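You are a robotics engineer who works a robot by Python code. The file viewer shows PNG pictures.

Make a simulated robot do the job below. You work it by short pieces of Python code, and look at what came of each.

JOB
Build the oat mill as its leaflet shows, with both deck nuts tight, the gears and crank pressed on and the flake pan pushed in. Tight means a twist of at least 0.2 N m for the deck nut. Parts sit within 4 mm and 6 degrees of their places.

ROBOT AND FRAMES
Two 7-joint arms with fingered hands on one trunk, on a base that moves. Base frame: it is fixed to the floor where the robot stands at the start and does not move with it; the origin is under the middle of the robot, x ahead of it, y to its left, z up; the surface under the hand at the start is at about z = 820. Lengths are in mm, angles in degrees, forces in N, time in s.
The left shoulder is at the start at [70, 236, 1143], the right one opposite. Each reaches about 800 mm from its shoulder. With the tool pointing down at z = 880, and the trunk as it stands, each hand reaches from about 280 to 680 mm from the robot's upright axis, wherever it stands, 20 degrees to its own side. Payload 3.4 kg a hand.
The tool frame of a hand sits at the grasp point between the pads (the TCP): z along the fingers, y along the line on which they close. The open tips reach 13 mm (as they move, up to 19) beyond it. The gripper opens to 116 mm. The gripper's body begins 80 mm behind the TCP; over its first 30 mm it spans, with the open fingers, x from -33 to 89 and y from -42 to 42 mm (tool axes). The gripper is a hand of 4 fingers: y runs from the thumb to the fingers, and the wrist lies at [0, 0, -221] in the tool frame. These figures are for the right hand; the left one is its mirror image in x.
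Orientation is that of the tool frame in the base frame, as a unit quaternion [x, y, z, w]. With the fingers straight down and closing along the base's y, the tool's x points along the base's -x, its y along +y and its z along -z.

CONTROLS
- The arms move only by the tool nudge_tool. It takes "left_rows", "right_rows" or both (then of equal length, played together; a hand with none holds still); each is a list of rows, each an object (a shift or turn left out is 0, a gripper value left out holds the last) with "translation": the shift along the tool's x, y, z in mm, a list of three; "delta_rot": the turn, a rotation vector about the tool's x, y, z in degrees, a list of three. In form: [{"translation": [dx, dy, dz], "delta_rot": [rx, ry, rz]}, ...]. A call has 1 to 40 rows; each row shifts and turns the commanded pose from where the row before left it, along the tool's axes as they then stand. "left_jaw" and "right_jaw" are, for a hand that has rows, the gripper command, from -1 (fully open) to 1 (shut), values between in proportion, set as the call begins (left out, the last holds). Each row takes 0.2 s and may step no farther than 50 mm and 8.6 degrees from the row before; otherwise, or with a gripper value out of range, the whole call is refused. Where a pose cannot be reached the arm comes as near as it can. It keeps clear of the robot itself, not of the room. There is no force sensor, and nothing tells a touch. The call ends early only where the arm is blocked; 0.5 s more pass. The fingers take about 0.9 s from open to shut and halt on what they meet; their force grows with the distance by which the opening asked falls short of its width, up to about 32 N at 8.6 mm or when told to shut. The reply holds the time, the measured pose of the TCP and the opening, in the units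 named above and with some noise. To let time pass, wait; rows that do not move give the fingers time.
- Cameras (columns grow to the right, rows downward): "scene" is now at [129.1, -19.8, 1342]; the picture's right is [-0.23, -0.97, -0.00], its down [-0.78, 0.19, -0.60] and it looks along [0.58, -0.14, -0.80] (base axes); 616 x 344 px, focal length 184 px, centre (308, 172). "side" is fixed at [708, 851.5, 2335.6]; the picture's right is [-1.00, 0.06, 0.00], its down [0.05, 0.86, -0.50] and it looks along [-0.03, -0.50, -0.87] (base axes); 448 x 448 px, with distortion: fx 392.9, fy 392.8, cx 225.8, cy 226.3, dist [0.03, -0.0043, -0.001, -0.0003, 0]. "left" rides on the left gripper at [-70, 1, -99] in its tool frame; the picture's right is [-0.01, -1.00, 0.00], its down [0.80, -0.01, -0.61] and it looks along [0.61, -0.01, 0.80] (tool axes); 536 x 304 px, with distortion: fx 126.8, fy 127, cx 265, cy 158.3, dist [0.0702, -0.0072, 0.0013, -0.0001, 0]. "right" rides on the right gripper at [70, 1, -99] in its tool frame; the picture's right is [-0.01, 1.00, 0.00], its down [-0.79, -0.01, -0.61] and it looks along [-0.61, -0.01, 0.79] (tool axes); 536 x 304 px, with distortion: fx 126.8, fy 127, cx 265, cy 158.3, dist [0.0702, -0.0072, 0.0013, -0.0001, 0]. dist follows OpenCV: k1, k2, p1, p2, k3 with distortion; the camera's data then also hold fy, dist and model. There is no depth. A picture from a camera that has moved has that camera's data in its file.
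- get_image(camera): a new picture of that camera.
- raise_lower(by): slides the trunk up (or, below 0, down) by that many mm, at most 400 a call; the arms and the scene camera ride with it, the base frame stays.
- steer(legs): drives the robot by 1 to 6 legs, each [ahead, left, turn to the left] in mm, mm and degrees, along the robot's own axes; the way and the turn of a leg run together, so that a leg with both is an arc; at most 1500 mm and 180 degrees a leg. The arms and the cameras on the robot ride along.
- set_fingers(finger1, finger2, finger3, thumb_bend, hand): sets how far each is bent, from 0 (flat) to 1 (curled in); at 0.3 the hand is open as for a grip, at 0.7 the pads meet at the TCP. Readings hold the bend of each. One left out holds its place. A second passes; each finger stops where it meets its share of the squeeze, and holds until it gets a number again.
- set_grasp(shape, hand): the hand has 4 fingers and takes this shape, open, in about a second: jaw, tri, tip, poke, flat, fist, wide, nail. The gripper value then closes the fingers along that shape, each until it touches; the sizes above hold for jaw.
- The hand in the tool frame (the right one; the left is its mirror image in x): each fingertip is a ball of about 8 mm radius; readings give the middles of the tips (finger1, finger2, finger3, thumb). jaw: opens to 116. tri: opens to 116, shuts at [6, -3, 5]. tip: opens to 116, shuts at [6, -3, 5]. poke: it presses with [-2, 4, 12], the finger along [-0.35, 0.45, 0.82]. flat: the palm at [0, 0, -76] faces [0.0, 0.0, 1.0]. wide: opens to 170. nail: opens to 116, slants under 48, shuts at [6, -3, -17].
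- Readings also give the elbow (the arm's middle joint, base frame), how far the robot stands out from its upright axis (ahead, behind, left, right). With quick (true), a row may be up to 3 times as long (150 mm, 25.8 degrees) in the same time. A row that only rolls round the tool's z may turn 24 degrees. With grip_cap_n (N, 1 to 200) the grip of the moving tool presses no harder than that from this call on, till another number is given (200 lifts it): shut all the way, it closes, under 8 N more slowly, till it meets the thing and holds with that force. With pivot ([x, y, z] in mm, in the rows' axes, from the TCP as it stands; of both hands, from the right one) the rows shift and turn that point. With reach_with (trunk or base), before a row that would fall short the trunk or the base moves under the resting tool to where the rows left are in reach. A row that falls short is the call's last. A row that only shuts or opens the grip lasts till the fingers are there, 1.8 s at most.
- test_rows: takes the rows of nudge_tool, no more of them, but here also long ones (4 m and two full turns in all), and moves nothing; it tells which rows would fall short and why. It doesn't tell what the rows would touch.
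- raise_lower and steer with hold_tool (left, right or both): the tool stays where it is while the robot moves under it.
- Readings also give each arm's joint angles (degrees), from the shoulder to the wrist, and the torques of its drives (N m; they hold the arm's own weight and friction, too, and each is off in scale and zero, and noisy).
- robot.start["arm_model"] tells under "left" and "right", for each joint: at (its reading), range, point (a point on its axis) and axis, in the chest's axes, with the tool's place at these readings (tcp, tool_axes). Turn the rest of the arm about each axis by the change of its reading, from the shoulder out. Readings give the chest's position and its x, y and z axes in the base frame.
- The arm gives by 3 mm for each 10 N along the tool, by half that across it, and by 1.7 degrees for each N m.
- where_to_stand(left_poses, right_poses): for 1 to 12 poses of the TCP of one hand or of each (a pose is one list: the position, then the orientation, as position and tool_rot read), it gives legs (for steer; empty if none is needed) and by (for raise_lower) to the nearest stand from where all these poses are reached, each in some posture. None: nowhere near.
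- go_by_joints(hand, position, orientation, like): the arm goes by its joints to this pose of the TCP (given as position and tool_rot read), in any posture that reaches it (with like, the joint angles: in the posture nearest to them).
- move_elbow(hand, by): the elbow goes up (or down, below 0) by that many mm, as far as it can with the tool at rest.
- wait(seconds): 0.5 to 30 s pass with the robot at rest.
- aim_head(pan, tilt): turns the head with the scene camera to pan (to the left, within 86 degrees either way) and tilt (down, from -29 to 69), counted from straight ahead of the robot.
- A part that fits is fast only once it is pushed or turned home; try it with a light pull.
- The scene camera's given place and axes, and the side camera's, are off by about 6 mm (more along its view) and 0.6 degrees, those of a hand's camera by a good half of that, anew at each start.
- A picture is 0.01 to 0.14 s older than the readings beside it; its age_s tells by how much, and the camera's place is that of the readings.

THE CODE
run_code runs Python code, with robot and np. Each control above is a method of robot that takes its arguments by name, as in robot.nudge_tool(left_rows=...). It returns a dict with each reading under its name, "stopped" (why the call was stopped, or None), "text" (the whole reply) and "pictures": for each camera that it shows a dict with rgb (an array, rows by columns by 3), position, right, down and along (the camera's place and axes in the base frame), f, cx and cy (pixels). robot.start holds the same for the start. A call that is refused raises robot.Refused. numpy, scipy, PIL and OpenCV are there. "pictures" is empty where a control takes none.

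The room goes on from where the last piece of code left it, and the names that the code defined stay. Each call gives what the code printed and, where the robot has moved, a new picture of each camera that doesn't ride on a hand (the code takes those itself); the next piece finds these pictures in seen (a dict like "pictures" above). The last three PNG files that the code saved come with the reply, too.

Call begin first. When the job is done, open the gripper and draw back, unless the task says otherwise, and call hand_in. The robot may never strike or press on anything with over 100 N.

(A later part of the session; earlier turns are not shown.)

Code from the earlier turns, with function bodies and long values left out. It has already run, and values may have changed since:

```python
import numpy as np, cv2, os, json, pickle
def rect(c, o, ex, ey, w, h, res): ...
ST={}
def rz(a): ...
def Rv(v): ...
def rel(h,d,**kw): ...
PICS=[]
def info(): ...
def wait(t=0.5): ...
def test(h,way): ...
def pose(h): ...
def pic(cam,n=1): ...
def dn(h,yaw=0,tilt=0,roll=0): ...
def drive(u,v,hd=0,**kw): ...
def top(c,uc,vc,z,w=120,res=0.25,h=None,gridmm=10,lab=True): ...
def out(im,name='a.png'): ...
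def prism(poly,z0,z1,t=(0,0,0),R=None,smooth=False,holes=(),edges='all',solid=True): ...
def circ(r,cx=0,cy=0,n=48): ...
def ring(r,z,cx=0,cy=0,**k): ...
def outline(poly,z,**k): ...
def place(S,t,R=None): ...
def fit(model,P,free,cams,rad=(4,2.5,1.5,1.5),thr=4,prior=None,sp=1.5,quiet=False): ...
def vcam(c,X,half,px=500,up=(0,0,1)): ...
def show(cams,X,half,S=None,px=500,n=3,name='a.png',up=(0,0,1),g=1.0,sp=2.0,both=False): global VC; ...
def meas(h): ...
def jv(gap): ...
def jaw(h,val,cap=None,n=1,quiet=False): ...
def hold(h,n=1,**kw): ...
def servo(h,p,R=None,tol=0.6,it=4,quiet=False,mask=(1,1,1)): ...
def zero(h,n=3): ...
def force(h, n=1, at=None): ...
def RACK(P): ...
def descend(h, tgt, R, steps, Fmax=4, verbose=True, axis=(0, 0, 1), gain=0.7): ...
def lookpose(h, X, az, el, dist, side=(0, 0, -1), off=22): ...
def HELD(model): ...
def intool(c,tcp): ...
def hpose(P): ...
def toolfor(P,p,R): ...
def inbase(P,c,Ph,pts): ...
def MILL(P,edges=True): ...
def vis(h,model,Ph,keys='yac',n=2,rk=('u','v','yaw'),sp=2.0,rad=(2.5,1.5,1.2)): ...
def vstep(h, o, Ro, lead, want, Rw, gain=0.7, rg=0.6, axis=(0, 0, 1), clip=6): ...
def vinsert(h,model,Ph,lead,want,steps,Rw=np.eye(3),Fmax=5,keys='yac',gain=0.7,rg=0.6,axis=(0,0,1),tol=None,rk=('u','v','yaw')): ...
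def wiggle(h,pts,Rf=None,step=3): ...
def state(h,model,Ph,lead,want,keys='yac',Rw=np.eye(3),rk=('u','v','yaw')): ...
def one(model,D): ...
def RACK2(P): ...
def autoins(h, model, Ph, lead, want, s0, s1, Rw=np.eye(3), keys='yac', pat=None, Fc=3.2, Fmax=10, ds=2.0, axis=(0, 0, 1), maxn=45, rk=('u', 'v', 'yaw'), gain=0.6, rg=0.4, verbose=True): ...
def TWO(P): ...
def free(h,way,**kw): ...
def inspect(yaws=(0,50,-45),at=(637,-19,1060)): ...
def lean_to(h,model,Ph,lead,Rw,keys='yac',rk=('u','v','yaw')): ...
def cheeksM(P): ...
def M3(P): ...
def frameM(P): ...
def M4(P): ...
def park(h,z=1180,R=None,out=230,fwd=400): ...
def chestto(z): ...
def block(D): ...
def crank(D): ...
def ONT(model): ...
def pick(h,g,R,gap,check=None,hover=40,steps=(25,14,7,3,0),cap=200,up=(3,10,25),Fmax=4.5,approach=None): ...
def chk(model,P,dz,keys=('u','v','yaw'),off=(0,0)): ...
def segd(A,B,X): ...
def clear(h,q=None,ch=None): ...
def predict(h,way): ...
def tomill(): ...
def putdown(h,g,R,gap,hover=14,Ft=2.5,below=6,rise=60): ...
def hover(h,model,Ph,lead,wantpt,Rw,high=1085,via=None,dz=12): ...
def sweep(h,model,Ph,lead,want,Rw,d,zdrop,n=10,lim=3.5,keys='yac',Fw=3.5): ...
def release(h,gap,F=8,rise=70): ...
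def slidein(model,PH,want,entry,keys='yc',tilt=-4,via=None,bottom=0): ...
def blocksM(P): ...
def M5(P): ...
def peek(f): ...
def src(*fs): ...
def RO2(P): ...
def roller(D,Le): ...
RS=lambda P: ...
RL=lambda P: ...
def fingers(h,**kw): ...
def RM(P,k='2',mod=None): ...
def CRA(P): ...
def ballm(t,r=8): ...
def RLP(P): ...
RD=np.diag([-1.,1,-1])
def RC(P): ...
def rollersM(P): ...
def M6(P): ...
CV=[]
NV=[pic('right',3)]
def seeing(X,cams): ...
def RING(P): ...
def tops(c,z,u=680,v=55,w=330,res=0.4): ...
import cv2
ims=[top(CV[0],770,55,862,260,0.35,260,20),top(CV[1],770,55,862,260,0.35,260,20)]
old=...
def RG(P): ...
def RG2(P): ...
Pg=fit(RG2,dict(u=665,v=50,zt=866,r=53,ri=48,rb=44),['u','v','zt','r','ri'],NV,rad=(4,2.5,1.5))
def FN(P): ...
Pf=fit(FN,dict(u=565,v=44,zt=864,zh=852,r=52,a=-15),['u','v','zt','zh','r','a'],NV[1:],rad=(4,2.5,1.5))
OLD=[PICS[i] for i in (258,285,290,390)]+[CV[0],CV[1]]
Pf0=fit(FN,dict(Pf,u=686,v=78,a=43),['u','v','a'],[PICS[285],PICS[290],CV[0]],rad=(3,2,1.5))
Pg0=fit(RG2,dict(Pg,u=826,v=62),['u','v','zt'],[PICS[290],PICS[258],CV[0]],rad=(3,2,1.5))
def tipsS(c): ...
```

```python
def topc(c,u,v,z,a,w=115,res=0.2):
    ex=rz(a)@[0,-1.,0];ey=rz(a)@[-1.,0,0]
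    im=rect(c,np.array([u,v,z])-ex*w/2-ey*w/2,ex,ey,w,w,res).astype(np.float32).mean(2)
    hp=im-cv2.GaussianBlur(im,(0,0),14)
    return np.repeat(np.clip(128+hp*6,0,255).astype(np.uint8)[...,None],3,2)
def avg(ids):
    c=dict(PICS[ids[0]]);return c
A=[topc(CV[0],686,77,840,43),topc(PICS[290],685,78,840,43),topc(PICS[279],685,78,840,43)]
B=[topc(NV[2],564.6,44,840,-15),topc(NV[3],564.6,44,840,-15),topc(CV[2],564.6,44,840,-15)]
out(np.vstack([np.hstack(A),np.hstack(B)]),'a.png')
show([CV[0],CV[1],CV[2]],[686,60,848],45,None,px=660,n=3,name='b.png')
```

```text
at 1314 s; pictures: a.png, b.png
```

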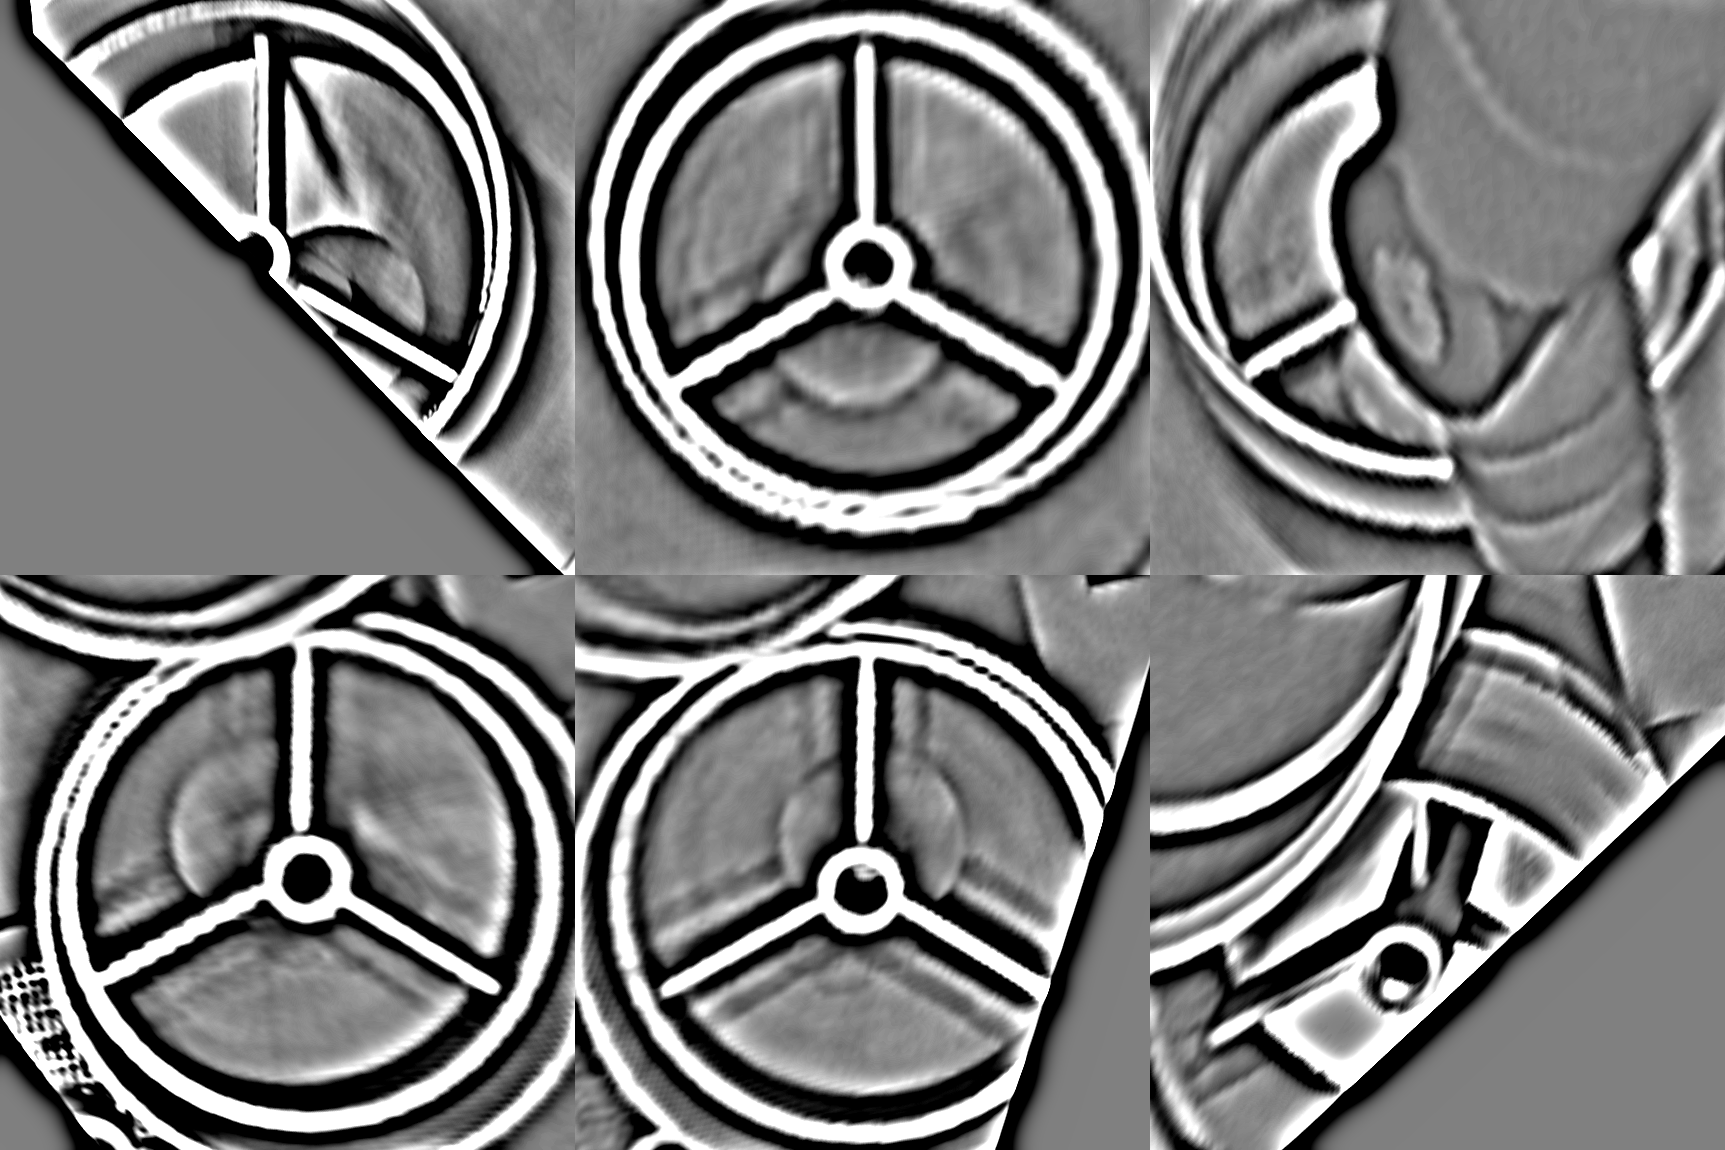

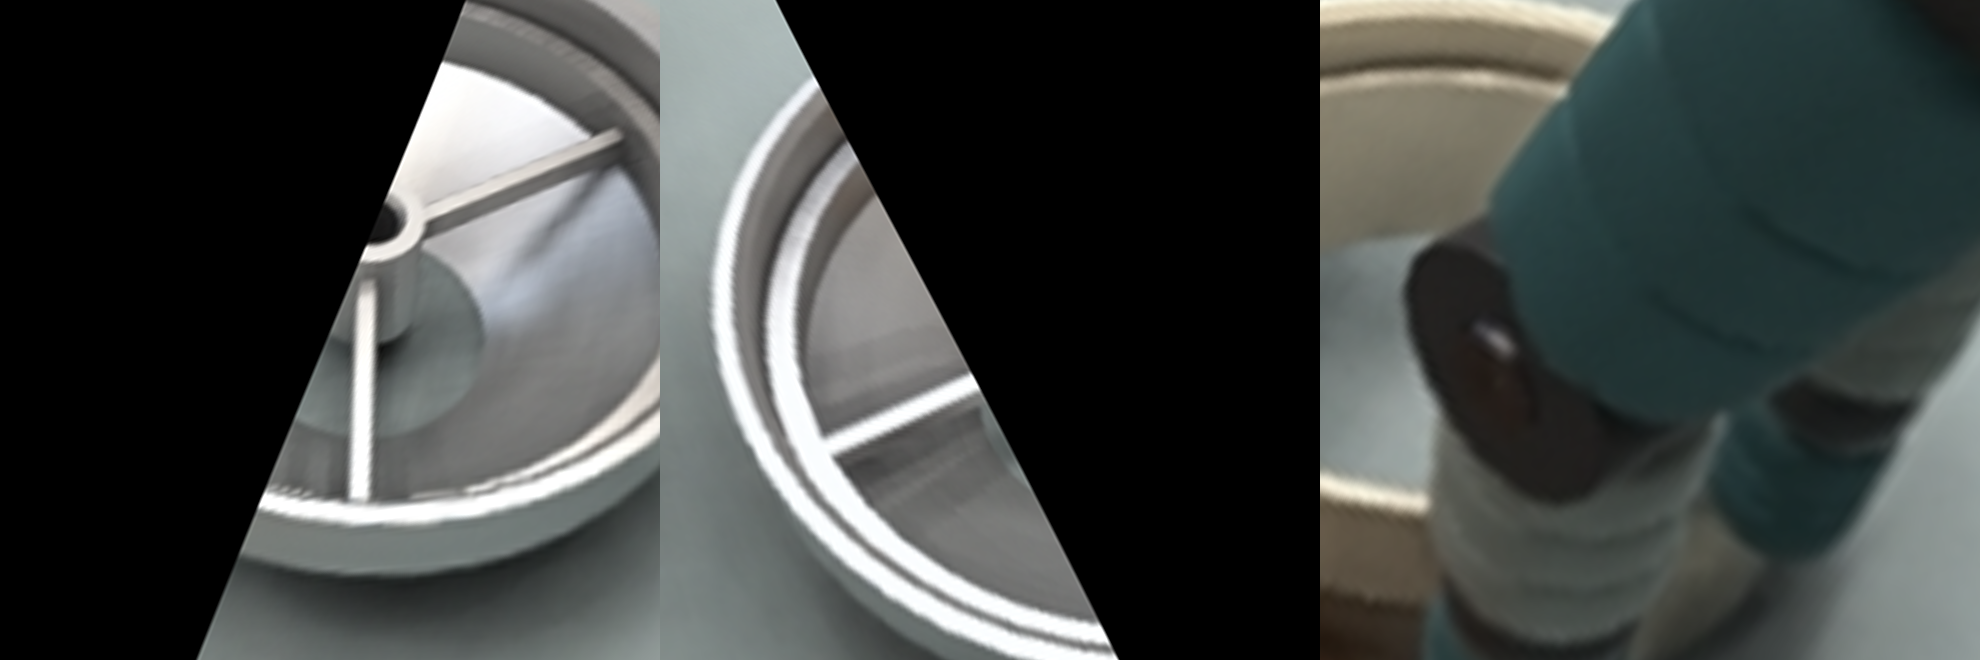

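```python
def RG3(P): return place([ring(52.7,0),ring(48.5,0)],(P['u'],P['v'],P['zt']),Rv([P['a'],P['b'],0]))
Pg3=fit(RG3,dict(u=664.7,v=50.4,zt=867,a=0,b=0),['u','v','zt','a','b'],NV+[CV[2]],rad=(3,2,1.5))
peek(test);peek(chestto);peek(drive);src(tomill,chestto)
for w in ([([665,50,930],dn('right',10)),([665,50,865],dn('right',10)),([665,50,900],dn('right',10)),([833,65,900],dn('right',-15)),([833,65,860],dn('right',-15))],):
    predict('right',w);print(test('right',w))
```

```text
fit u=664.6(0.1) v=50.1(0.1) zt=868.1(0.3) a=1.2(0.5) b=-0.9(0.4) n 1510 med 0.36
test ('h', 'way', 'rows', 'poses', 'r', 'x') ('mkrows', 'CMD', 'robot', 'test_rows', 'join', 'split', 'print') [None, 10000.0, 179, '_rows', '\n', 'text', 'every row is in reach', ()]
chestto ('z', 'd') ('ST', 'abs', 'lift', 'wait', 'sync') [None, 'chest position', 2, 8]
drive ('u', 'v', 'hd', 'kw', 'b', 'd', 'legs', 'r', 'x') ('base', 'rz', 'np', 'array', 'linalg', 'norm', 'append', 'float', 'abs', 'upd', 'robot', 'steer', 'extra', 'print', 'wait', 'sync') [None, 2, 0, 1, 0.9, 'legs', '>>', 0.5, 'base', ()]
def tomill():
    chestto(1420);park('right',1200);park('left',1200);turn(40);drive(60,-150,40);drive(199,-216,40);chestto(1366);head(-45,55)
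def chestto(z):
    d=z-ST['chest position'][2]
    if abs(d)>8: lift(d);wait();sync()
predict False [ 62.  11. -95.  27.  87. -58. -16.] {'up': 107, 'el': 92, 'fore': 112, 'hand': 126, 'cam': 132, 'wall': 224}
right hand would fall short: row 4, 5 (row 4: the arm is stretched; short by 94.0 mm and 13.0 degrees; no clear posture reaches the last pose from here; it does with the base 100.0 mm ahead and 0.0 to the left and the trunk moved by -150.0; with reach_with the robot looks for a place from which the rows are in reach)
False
at 1314 s; pictures: scene, side
```

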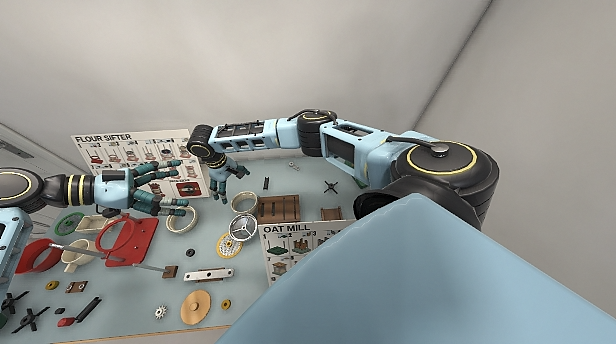

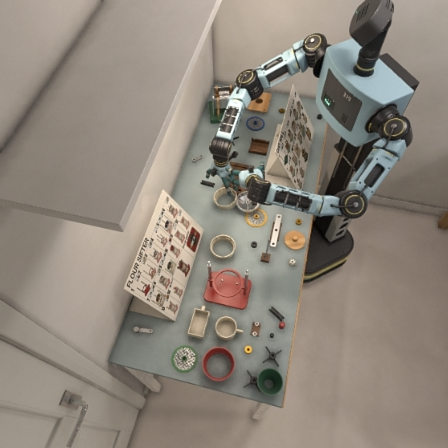

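```python
way=[([680,60,1040],dn('right',30)),([640,-90,1060],dn('right',10))];predict('right',way);free('right',way)
drive(194,-45,40);info()
w=[([665,50,930],dn('right',10)),([665,50,865],dn('right',10)),([665,50,900],dn('right',10)),([825,62,900],dn('right',-15)),([825,62,860],dn('right',-15))]
predict('right',w);print(test('right',w))
```

```text
predict True [ 56.  52. -67. 115.  70. -94.  -1.] {'up': 168, 'el': 164, 'fore': 189, 'hand': 124, 'cam': 95, 'wall': 191}
base [194.3 -44.   40.2]
base [194.3 -44.   40.2] chest z 1365.5 travel [-872.0, 68.0] t 1318.8
left [ 567.8  287.3 1163.9] z [0.325, -0.741, -0.587] x [0.249, -0.532, 0.809] elbow [ 196.5  403.4 1246.7] q [58.1, 27.5, -52.4, 77.0, 107.6, -81.7, -157.7] gap 116.2 jaw
right [ 636.5   78.1 1061.4] z [-0.006, 0.007, -1.0] x [-0.985, -0.171, 0.005] elbow [ 656.5 -229.2 1276.1] q [57.8, 53.0, -69.0, 115.4, 70.8, -92.6, -1.1] gap 115.4 jaw
predict True [ 53.  28. -70.  37.  69. -65. -26.] {'up': 136, 'el': 128, 'fore': 111, 'hand': 105, 'cam': 114, 'wall': 201}
every row is in reach
True
at 1319 s; pictures: scene, side
```

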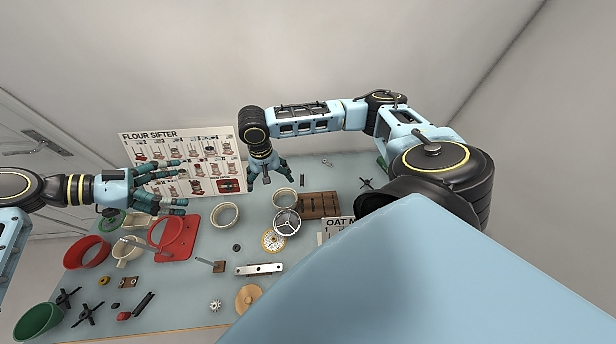

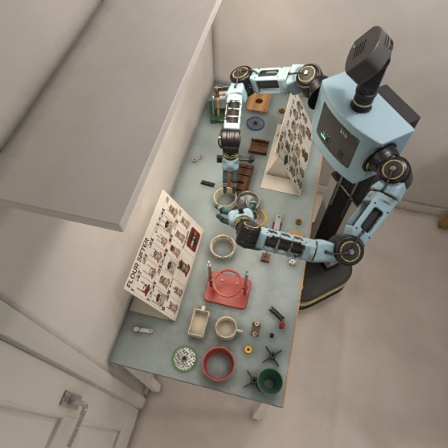

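```python
R=dn('right',10)
free('right',[([665,50,935],R)],jaw=-1,cap=200);servo('right',[665,50,915],R,tol=1.2);c=pic('right',2)
Q=fit(RG2,dict(Pg),['u','v'],[c],rad=(5,3,1.5))
g=np.array([Q['u'],Q['v'],866.]);zero('right')
ok=descend('right',g,R,[35,22,14,7,0],Fmax=4.5);print(ok)
assert ok
servo('right',g,R,tol=1.0,it=2)
jaw('right',jv(106),cap=200,n=2);jaw('right',1,cap=7,n=3);jaw('right',1,cap=16,n=2);print(force('right'))
c0=pic('right',2);m=meas('right')
print(descend('right',m[0],m[1],[3,8],Fmax=8))
c=pic('right',2)
show([c0,c],[660,50,860],90,RG2(Q),px=800,n=2)
```

```text
servo right [664.2  50.1 914.2] e [ 0.8 -0.1  0.8] [ 0.   0.  -0.3] n 3
fit u=663.7(0.2) v=50.4(0.2) n 305 med 0.46
 s 35 e [ 1.3  0.4 34.6] F [ 0.1 -0.2  0.4]
 s 22 e [ 1.2 -0.5 21.4] F [-0.  -0.1  0.6]
 s 14 e [ 0.4 -0.6 12.2] F [ 0.2 -0.3  0.9]
 s 7 e [-0.3 -0.2  8.1] F [-0.  -0.7  2.1]
 s 0 e [ 0.8  1.  -0. ] F [ 0.2 -0.7  1.8]
True
servo right [663.2  49.8 865.8] e [0.5 0.6 0.2] [0.  0.  0.1] n 2
right jaw -0.83 gap 106.6 tips [[19.7, 62.3, 4.3], [-18.3, 62.2, 2.6], [-18.9, -61.1, 4.4], [18.9, -62.3, 4.9]]
right jaw 1 gap 94.2 tips [[18.7, 54.9, 4.3], [-18.4, 56.3, 4.3], [-19.4, -55.9, 5.2], [19.7, -54.9, 5.5]]
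right jaw 1 gap 92.7 tips [[19.2, 54.2, 4.9], [-18.8, 55.6, 4.3], [-17.9, -54.6, 4.7], [18.9, -54.3, 5.0]]
[ 0.2 -0.2  0. ]
 s 3 e [ 0.8 -0.8  2.7] F [ 0.6  0.2 -1.9]
 s 8 e [ 0.5 -0.4  7.8] F [-0.1 -0.2  0.5]
True
at 1335 s; pictures: scene, side, a.png
```

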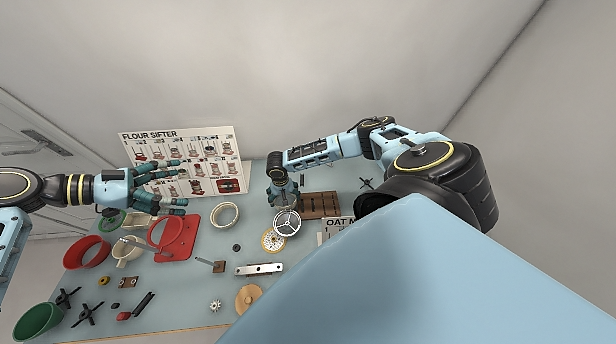

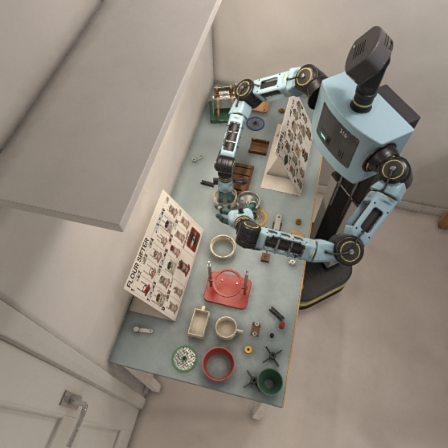

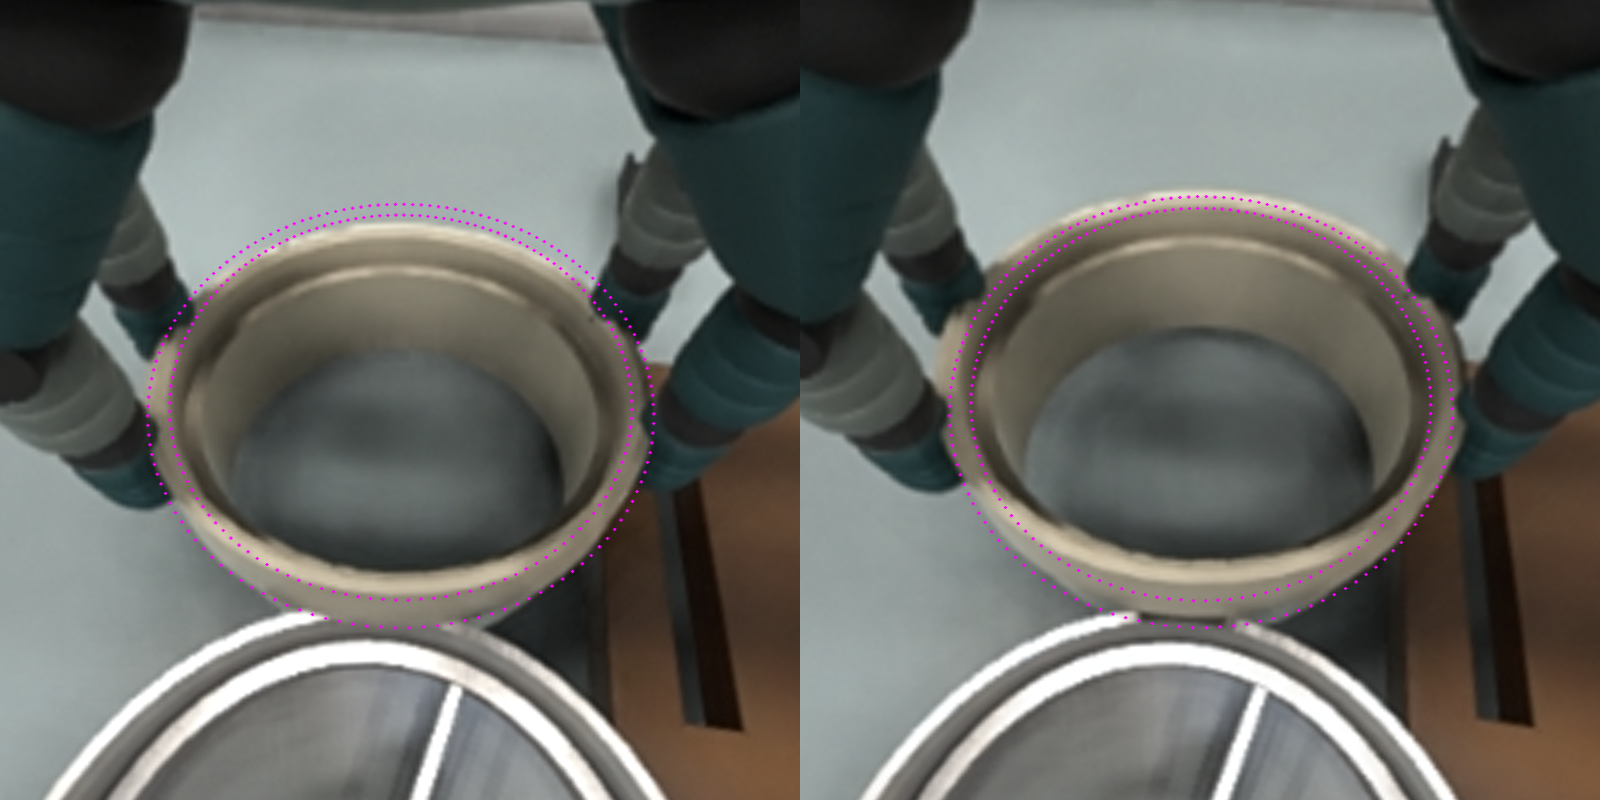

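```python
rel('right',(12,6,14),step=6,tol=15);hold('right',2);c=pic('right',3)
def ringm(P): return [ring(P['r'],0),ring(P['ri'],0),ring(P['r2'],-P['h2']),ring(P['r2'],-P['H'])]
def ringo(P): return [ring(P['r'],0),ring(P['ri'],0)]
RGH=HELD(ringo)
PG=dict(x=0,y=0,z=-2,a=0,b=8,c=0,R0=RD,r=52.7,ri=48.5,r2=44,h2=12,H=42)
best=None
for b in(-10,-5,0,5,10):
    Q=fit(RGH,dict(PG,b=b),list('xyzab'),[intool(c,c['tcp'])],rad=(5,3,2,1.5))
print(ST['right_fingertips'],force('right'))
cl=pic('left',2);cs_=pic('scene',2)
show([c,cl,cs_],c['tcp'][0]+[0,0,-15],85,None,px=660,n=3)
```

```text
fit x=-1.4(0.2) y=0.7(0.3) z=-0.3(0.5) a=-1.3(0.7) b=-0.3(0.7) n 253 med 0.52
fit x=-1.4(0.2) y=0.8(0.3) z=-0.9(0.4) a=-1.7(0.7) b=0.3(0.5) n 255 med 0.49
fit x=0.6(0.2) y=-0.2(0.3) z=-4.3(0.4) a=0.3(0.5) b=6.6(0.4) n 250 med 0.37
fit x=0.5(0.2) y=-0.4(0.2) z=-3.2(0.4) a=-2.0(0.4) b=7.2(0.4) n 241 med 0.24
fit x=0.5(0.2) y=-2.0(0.2) z=-4.5(0.4) a=-3.5(0.3) b=8.9(0.4) n 232 med 0.29
[[19.2, 54.2, 4.9], [-18.8, 55.6, 4.3], [-17.9, -54.6, 4.7], [18.9, -54.3, 5.0]] [-0.1 -0.1 -0.6]
at 1337 s; pictures: scene, side, a.png
```

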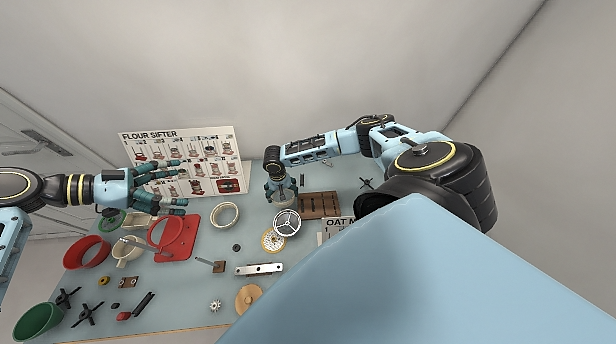

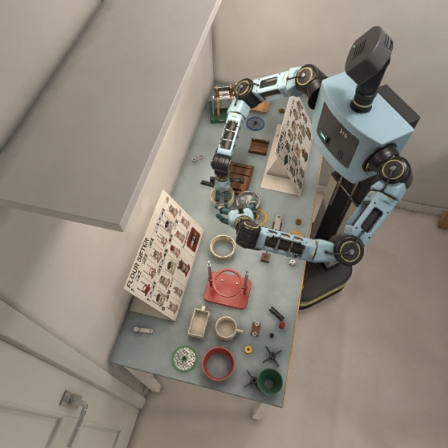

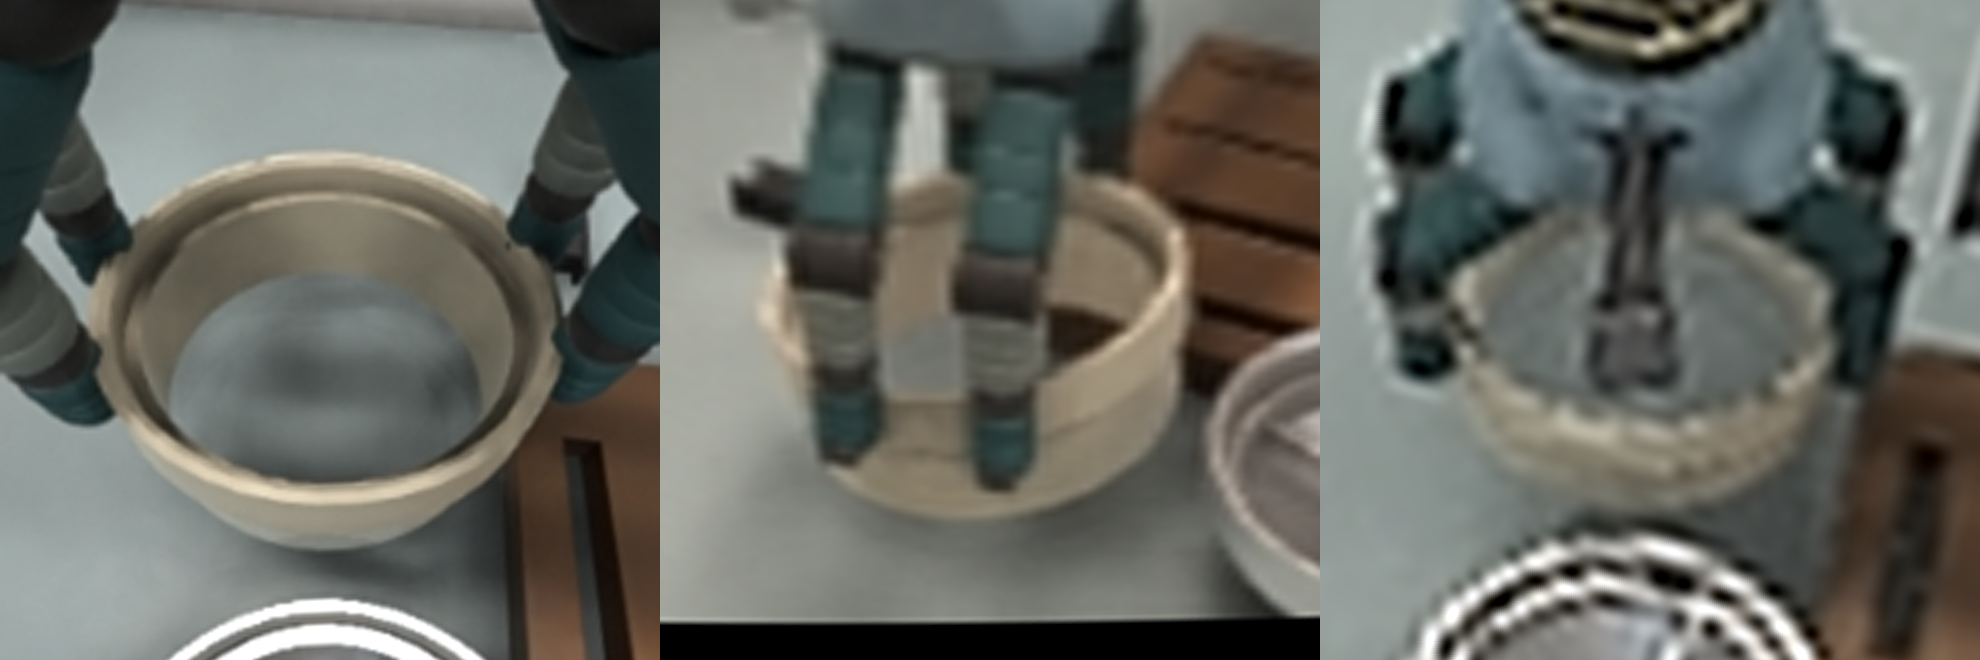

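```python
PG.update(x=0.5,y=-0.4,z=-3.2,a=-2,b=7.2)
PG=fit(RGH,PG,list('xyzab'),[intool(c,c['tcp']),intool(cl,c['tcp'])],rad=(2.5,1.5))
g,R=toolfor(PG,[829,63,866],rz(-15))
way=[(pose('right')[0]+[10,0,15],None),(g+[0,0,32],R)];predict('right',way+[(g,R)]);print(test('right',way+[(g-[0,0,8],R)]))
free('right',way,step=20)
servo('right',g+[0,0,14],R,tol=1.3,quiet=True);rel('right',(0,0,-3),step=3);zero('right')
for i in range(12):
    m=meas('right');F=force('right');print(round(m[0][2]-g[2],1),F)
    if F[2]>3.2 or m[0][2]-g[2]<-9: break
    rel('right',(0,0,-2.2),step=2,tol=15)
c=pic('right',2);PG2=fit(RGH,PG,list('xyzab'),[intool(c,c['tcp'])],rad=(2.5,1.5))
t,Rh=hpose(PG2);print(c['tcp'][0]+c['tcp'][1]@t,(c['tcp'][1]@Rh)[:,2])
```

```text
fit x=0.6(0.2) y=-0.2(0.2) z=-3.3(0.3) a=-1.7(0.4) b=7.2(0.3) n 530 med 0.3
predict True [ 52.  30. -73.  44.  60. -65. -17.] {'up': 136, 'el': 129, 'fore': 102, 'hand': 95, 'cam': 108, 'wall': 212}
every row is in reach
True
11.4 [ 0.2  0.1 -0.7]
8.6 [-0.2 -0.3  1.3]
7.7 [-0.1 -0.1  0.6]
5.0 [-0.1  0.2  0.1]
2.7 [-0.2 -0.4  1.3]
-0.2 [-0.3 -0.3  1.4]
-2.0 [-0.1 -0.2  1.1]
-3.9 [ 0.6 -0.4  2. ]
-5.5 [-0.7 -0.9  7.7]
fit x=0.3(0.2) y=0.2(0.3) z=-2.8(0.5) a=-1.6(0.5) b=5.4(0.5) n 264 med 0.34
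[829.7  63.9 860. ] [-0.  0.  1.]
at 1348 s; pictures: scene, side
```

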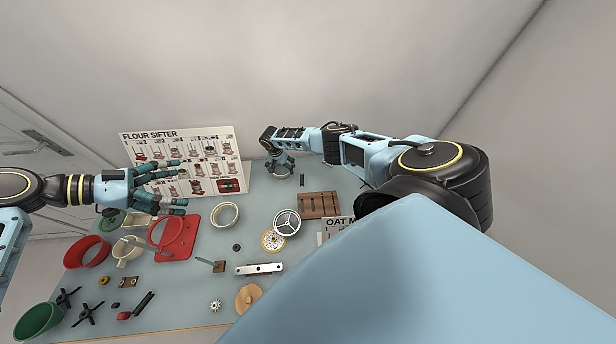

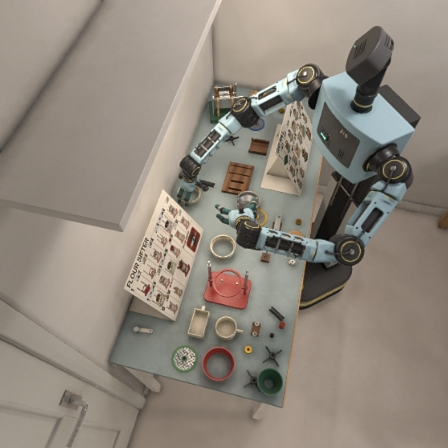

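```python
rel('right',(0,0,1.3),step=2,tol=15);jaw('right',jv(112),cap=200,n=3,quiet=True);rel('right',(0,0,15),step=5,tol=15);rel('right',(0,0,70),step=20,tol=15)
way=[([700,55,975],dn('right',0)),([600,48,950],dn('right',0))];predict('right',way);free('right',way,jaw=-1);wait()
c1=pic('right',3)
way=[([566,46,925],dn('right',0))];predict('right',way+[([566,46,860],None)]);free('right',way);wait();c2=pic('right',3);print(clear('right'))
def FN3(P):
    S=[ring(P['r'],0),ring(8,P['zh']-P['zt'])]
    for k in range(3): S+=place([outline([(8,-1.5),(42,-1.5),(42,1.5),(8,1.5)],P['zh']-P['zt'])],(0,0,0),rz(P['a']+120*k))
    return place(S,(P['u'],P['v'],P['zt']),Rv([P['ta'],P['tb'],0]))
Pf=fit(FN3,dict(Pf,ta=0,tb=0),['u','v','zt','zh','r','a','ta','tb'],[c1,c2],rad=(4,2.5,1.5))
show([c1,c2],[565,44,850],80,FN3(Pf),px=800,n=2,both=True)
```

```text
predict True [ 44.  54. -75. 115.  56. -80.  11.] {'up': 153, 'el': 149, 'fore': 124, 'hand': 108, 'cam': 107, 'wall': 203}
predict True [ 37.  46. -82. 104.  46. -71.  14.] {'up': 118, 'el': 107, 'fore': 64, 'hand': 93, 'cam': 99, 'wall': 222}
{'up': 139, 'el': 131, 'fore': 88, 'hand': 93, 'cam': 100, 'wall': 227}
fit u=562.2(0.4) v=43.8(0.3) zt=863.8(1.1) zh=850.6(1.3) r=51.0(0.4) a=-15.3(0.3) ta=-3.8(1.1) tb=1.5(1.0) n 729 med 0.35
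at 1356 s; pictures: scene, side, a.png
```

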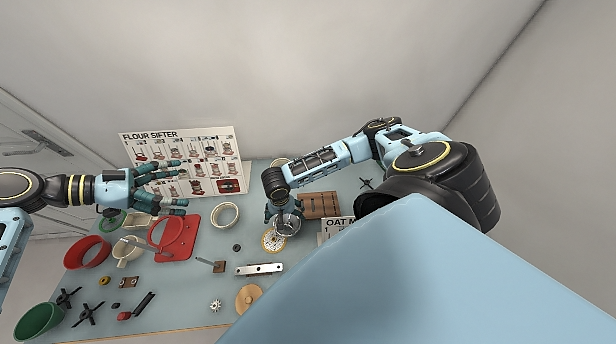

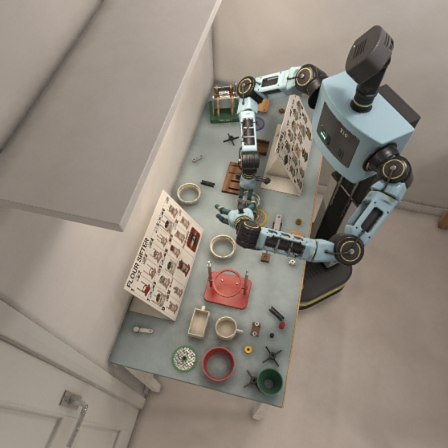

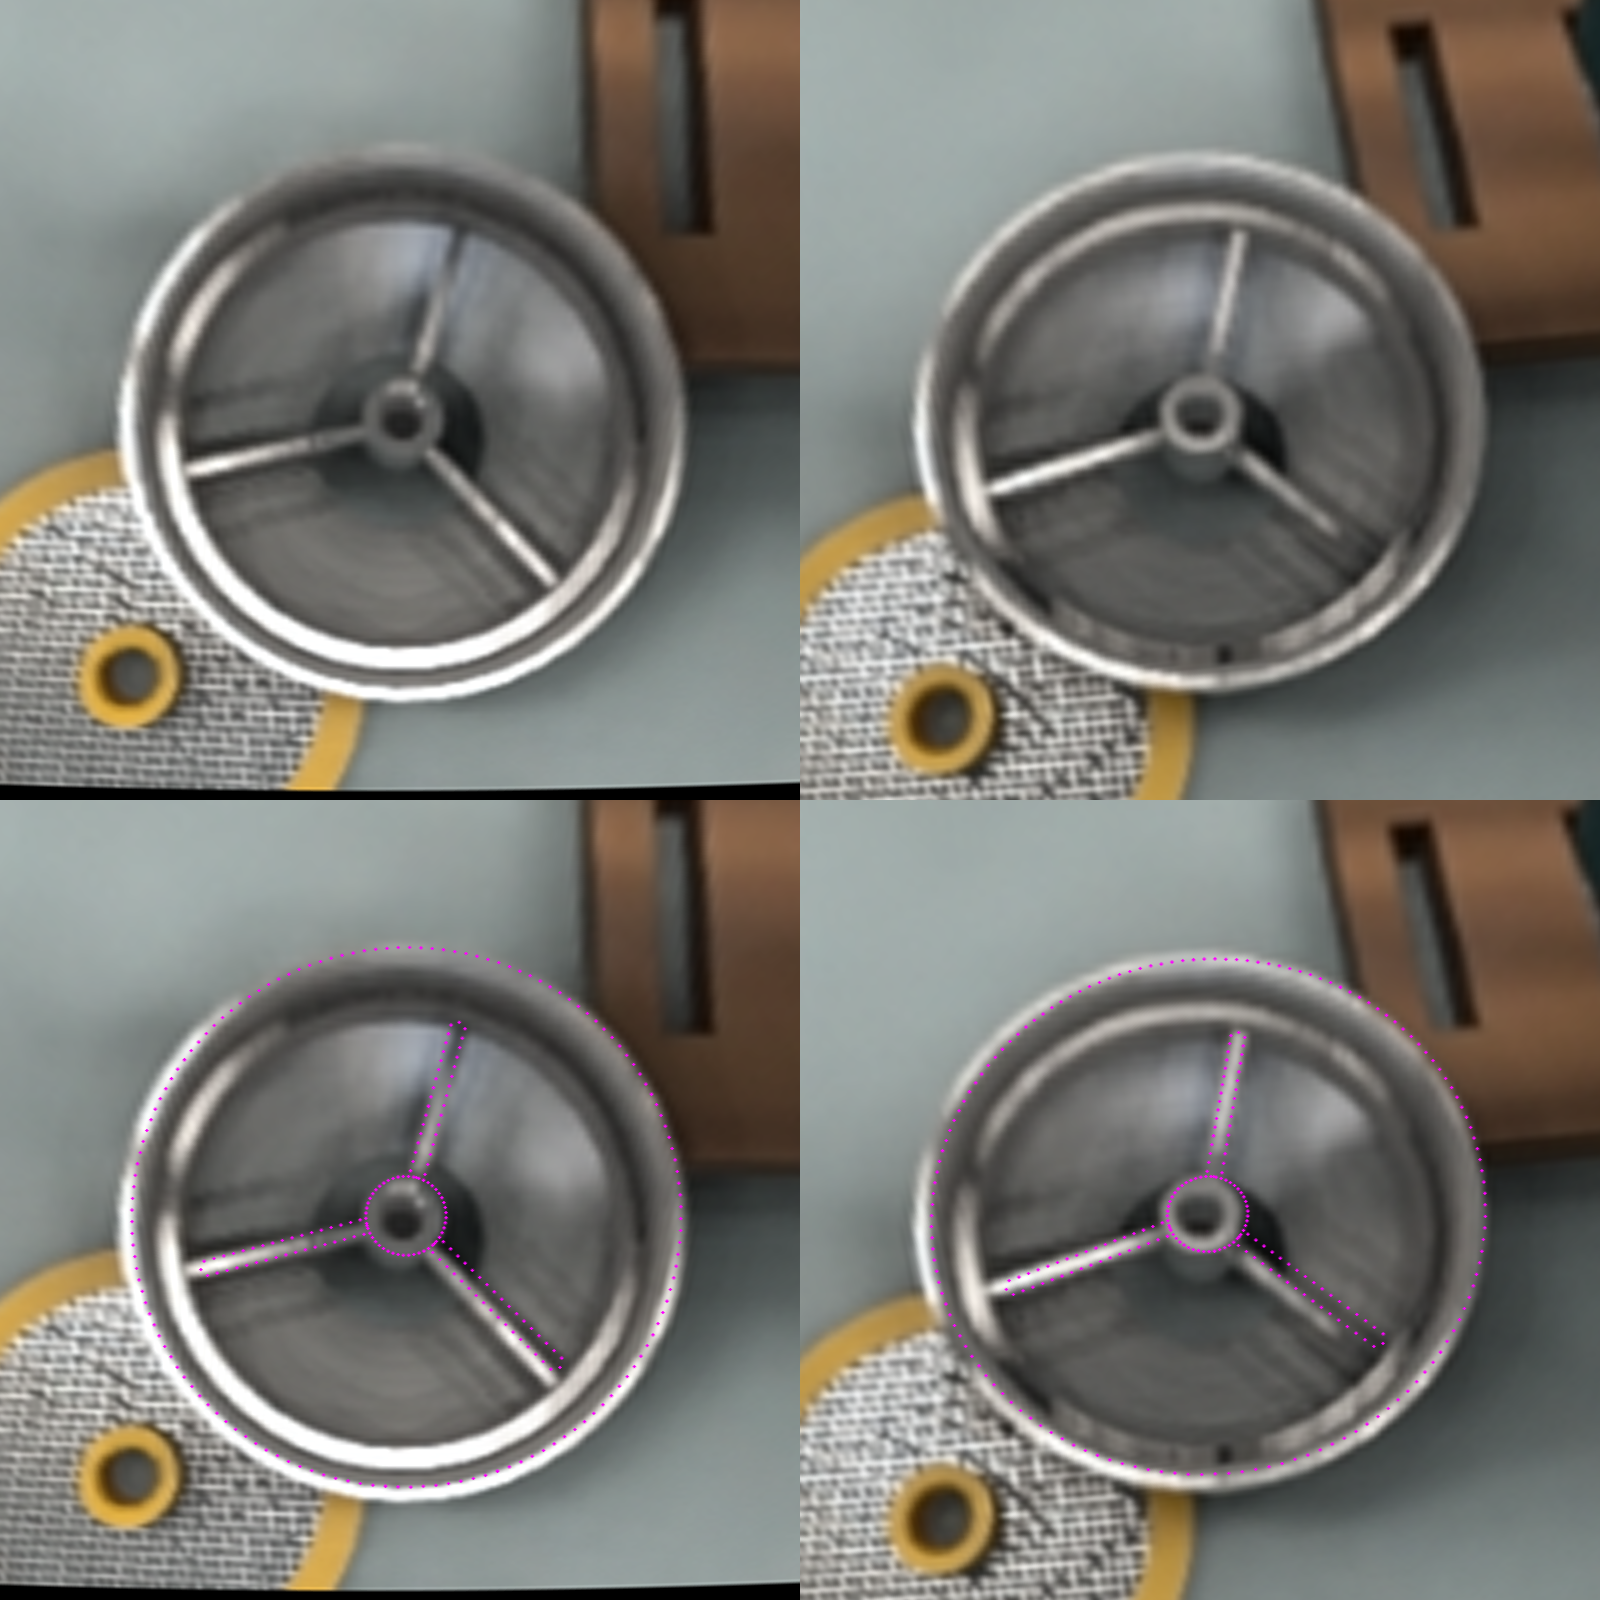

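```python
R=dn('right',-20);g=np.array([563.2,44.6,860.5])
predict('right',[(g+[0,0,50],R),(g,R)])
free('right',[(g+[0,0,50],R)],jaw=-1,cap=200);servo('right',g+[0,0,35],R,tol=1.2);zero('right')
ok=descend('right',g,R,[22,14,7,0],Fmax=4.5,verbose=False);assert ok
servo('right',g,R,tol=1.0,it=2)
jaw('right',jv(106),cap=200,n=2);jaw('right',1,cap=7,n=3);jaw('right',1,cap=18,n=2);print(force('right'))
m=meas('right');print(descend('right',m[0],m[1],[3,8,20],Fmax=8))
c=pic('right',2);cl=pic('left',2)
def fun3(P):
    S=[ring(52.4,0),ring(8,-12)]
    for k in range(3): S+=place([outline([(8,-1.5),(42,-1.5),(42,1.5),(8,1.5)],-12)],(0,0,0),rz(120*k))
    return S
FH=HELD(fun3);PFh=dict(x=0,y=0,z=-1.5,a=0,b=0,c=0,R0=RD@rz(5))
PFh=fit(FH,PFh,list('xyzabc'),[intool(c,c['tcp']),intool(cl,c['tcp'])],rad=(4,2.5,1.5))
show([c,cl],c['tcp'][0]+[0,0,-10],80,place(FH(PFh),*c['tcp']),px=700,n=2)
```

```text
predict True [ 34.  46. -78. 105.  44. -72.  33.] {'up': 111, 'el': 99, 'fore': 60, 'hand': 90, 'cam': 111, 'wall': 230}
servo right [563.8  44.7 895. ] e [-0.6 -0.1  0.5] [-0.3 -0.1  0.2] n 3
servo right [563.9  45.6 860.5] e [-0.7 -1.  -0. ] [0.  0.2 0.3] n 2
right jaw -0.83 gap 106.1 tips [[18.7, 55.6, 7.5], [-18.6, 55.9, 6.9], [-19.4, -54.9, 6.0], [18.7, -57.0, 5.8]]
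right jaw 1 gap 105.5 tips [[18.8, 55.9, 6.5], [-18.4, 55.0, 7.5], [-19.4, -54.9, 6.0], [18.5, -55.9, 6.1]]
right jaw 1 gap 103.9 tips [[19.2, 54.7, 7.4], [-19.4, 54.2, 7.6], [-18.6, -53.9, 5.8], [19.1, -54.7, 6.2]]
[ 0.5  0.3 -1.6]
 s 3 e [ 0.4 -0.6  1.6] F [ 0.2 -0.3 -0.9]
 s 8 e [-1.2  0.4  9.3] F [ 0.3  0.5 -2. ]
 s 20 e [ 0.8 -0.8 19.5] F [ 0.2  0.7 -2.6]
True
fit x=-1.6(0.1) y=0.4(0.2) z=-0.3(0.3) a=1.6(0.5) b=0.2(0.5) c=1.6(0.6) n 609 med 0.37
at 1370 s; pictures: scene, side, a.png
```

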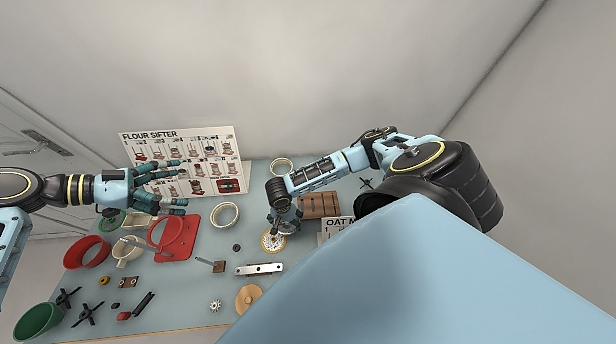

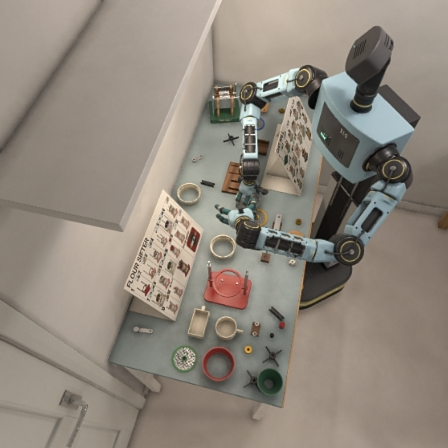

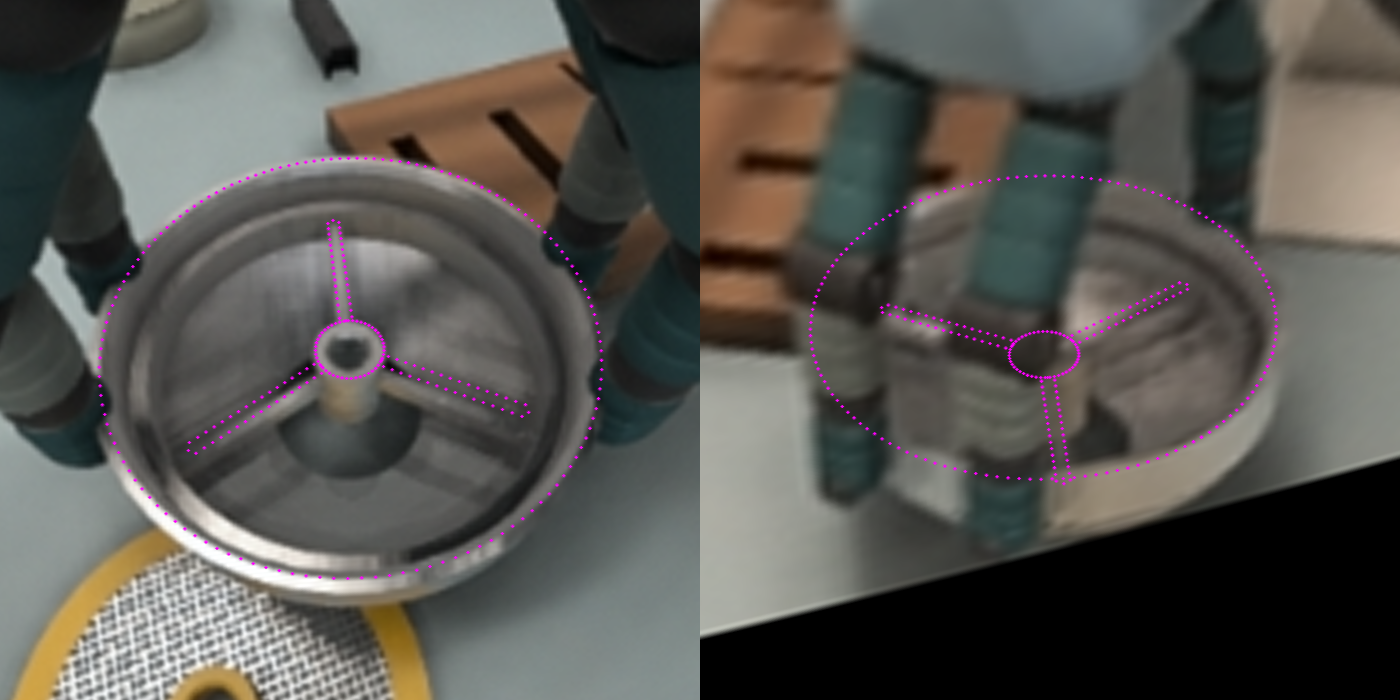

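```python
g,R=toolfor(PFh,[685.3,77.5,861],rz(43))
way=[(pose('right')[0]+[0,0,15],None),(g+[0,0,34],R)];predict('right',way+[(g,R)])
free('right',way,step=20)
putdown('right',g,R,112,hover=12,Ft=3.0,below=5,rise=80)
def samepose(cref,high=60):
    p,Rr=cref['tcp'];free('right',[(p+[0,0,high],Rr)],jaw=-1);free('right',[(p+[0,0,4],Rr)],step=20);servo('right',p,Rr,tol=0.8,quiet=True);wait();c=pic('right',4);rel('right',(0,0,high),step=25,tol=15);return c
N0=samepose(CV[0])
def hpv(c,X,half,px=800,gain=5,sg=12):
    v=vcam(c,X,half,px);im=v['rgb'].astype(np.float32).mean(2);hp=im-cv2.GaussianBlur(im,(0,0),sg)
    return v['rgb'],np.repeat(np.clip(128+hp*gain,0,255).astype(np.uint8)[...,None],3,2)
a0,a1=hpv(CV[0],[712,70,848],45);b0,b1=hpv(N0,[712,70,848],45)
out(np.vstack([np.hstack([a0,b0]),np.hstack([a1,b1])]),'a.png')
out(np.vstack([cv2.resize(x['rgb'],None,fx=2,fy=2,interpolation=cv2.INTER_CUBIC) for x in (CV[0],N0)]),'b.png')
```

```text
predict True [ 48.  42. -82.  81.  63. -64. -47.] {'up': 123, 'el': 113, 'fore': 71, 'hand': 90, 'cam': 126, 'wall': 213}
down at [685.6  78.1 860.1] F [-0.4 -1.9  7.8]
at 1393 s; pictures: scene, side, a.png, b.png
```

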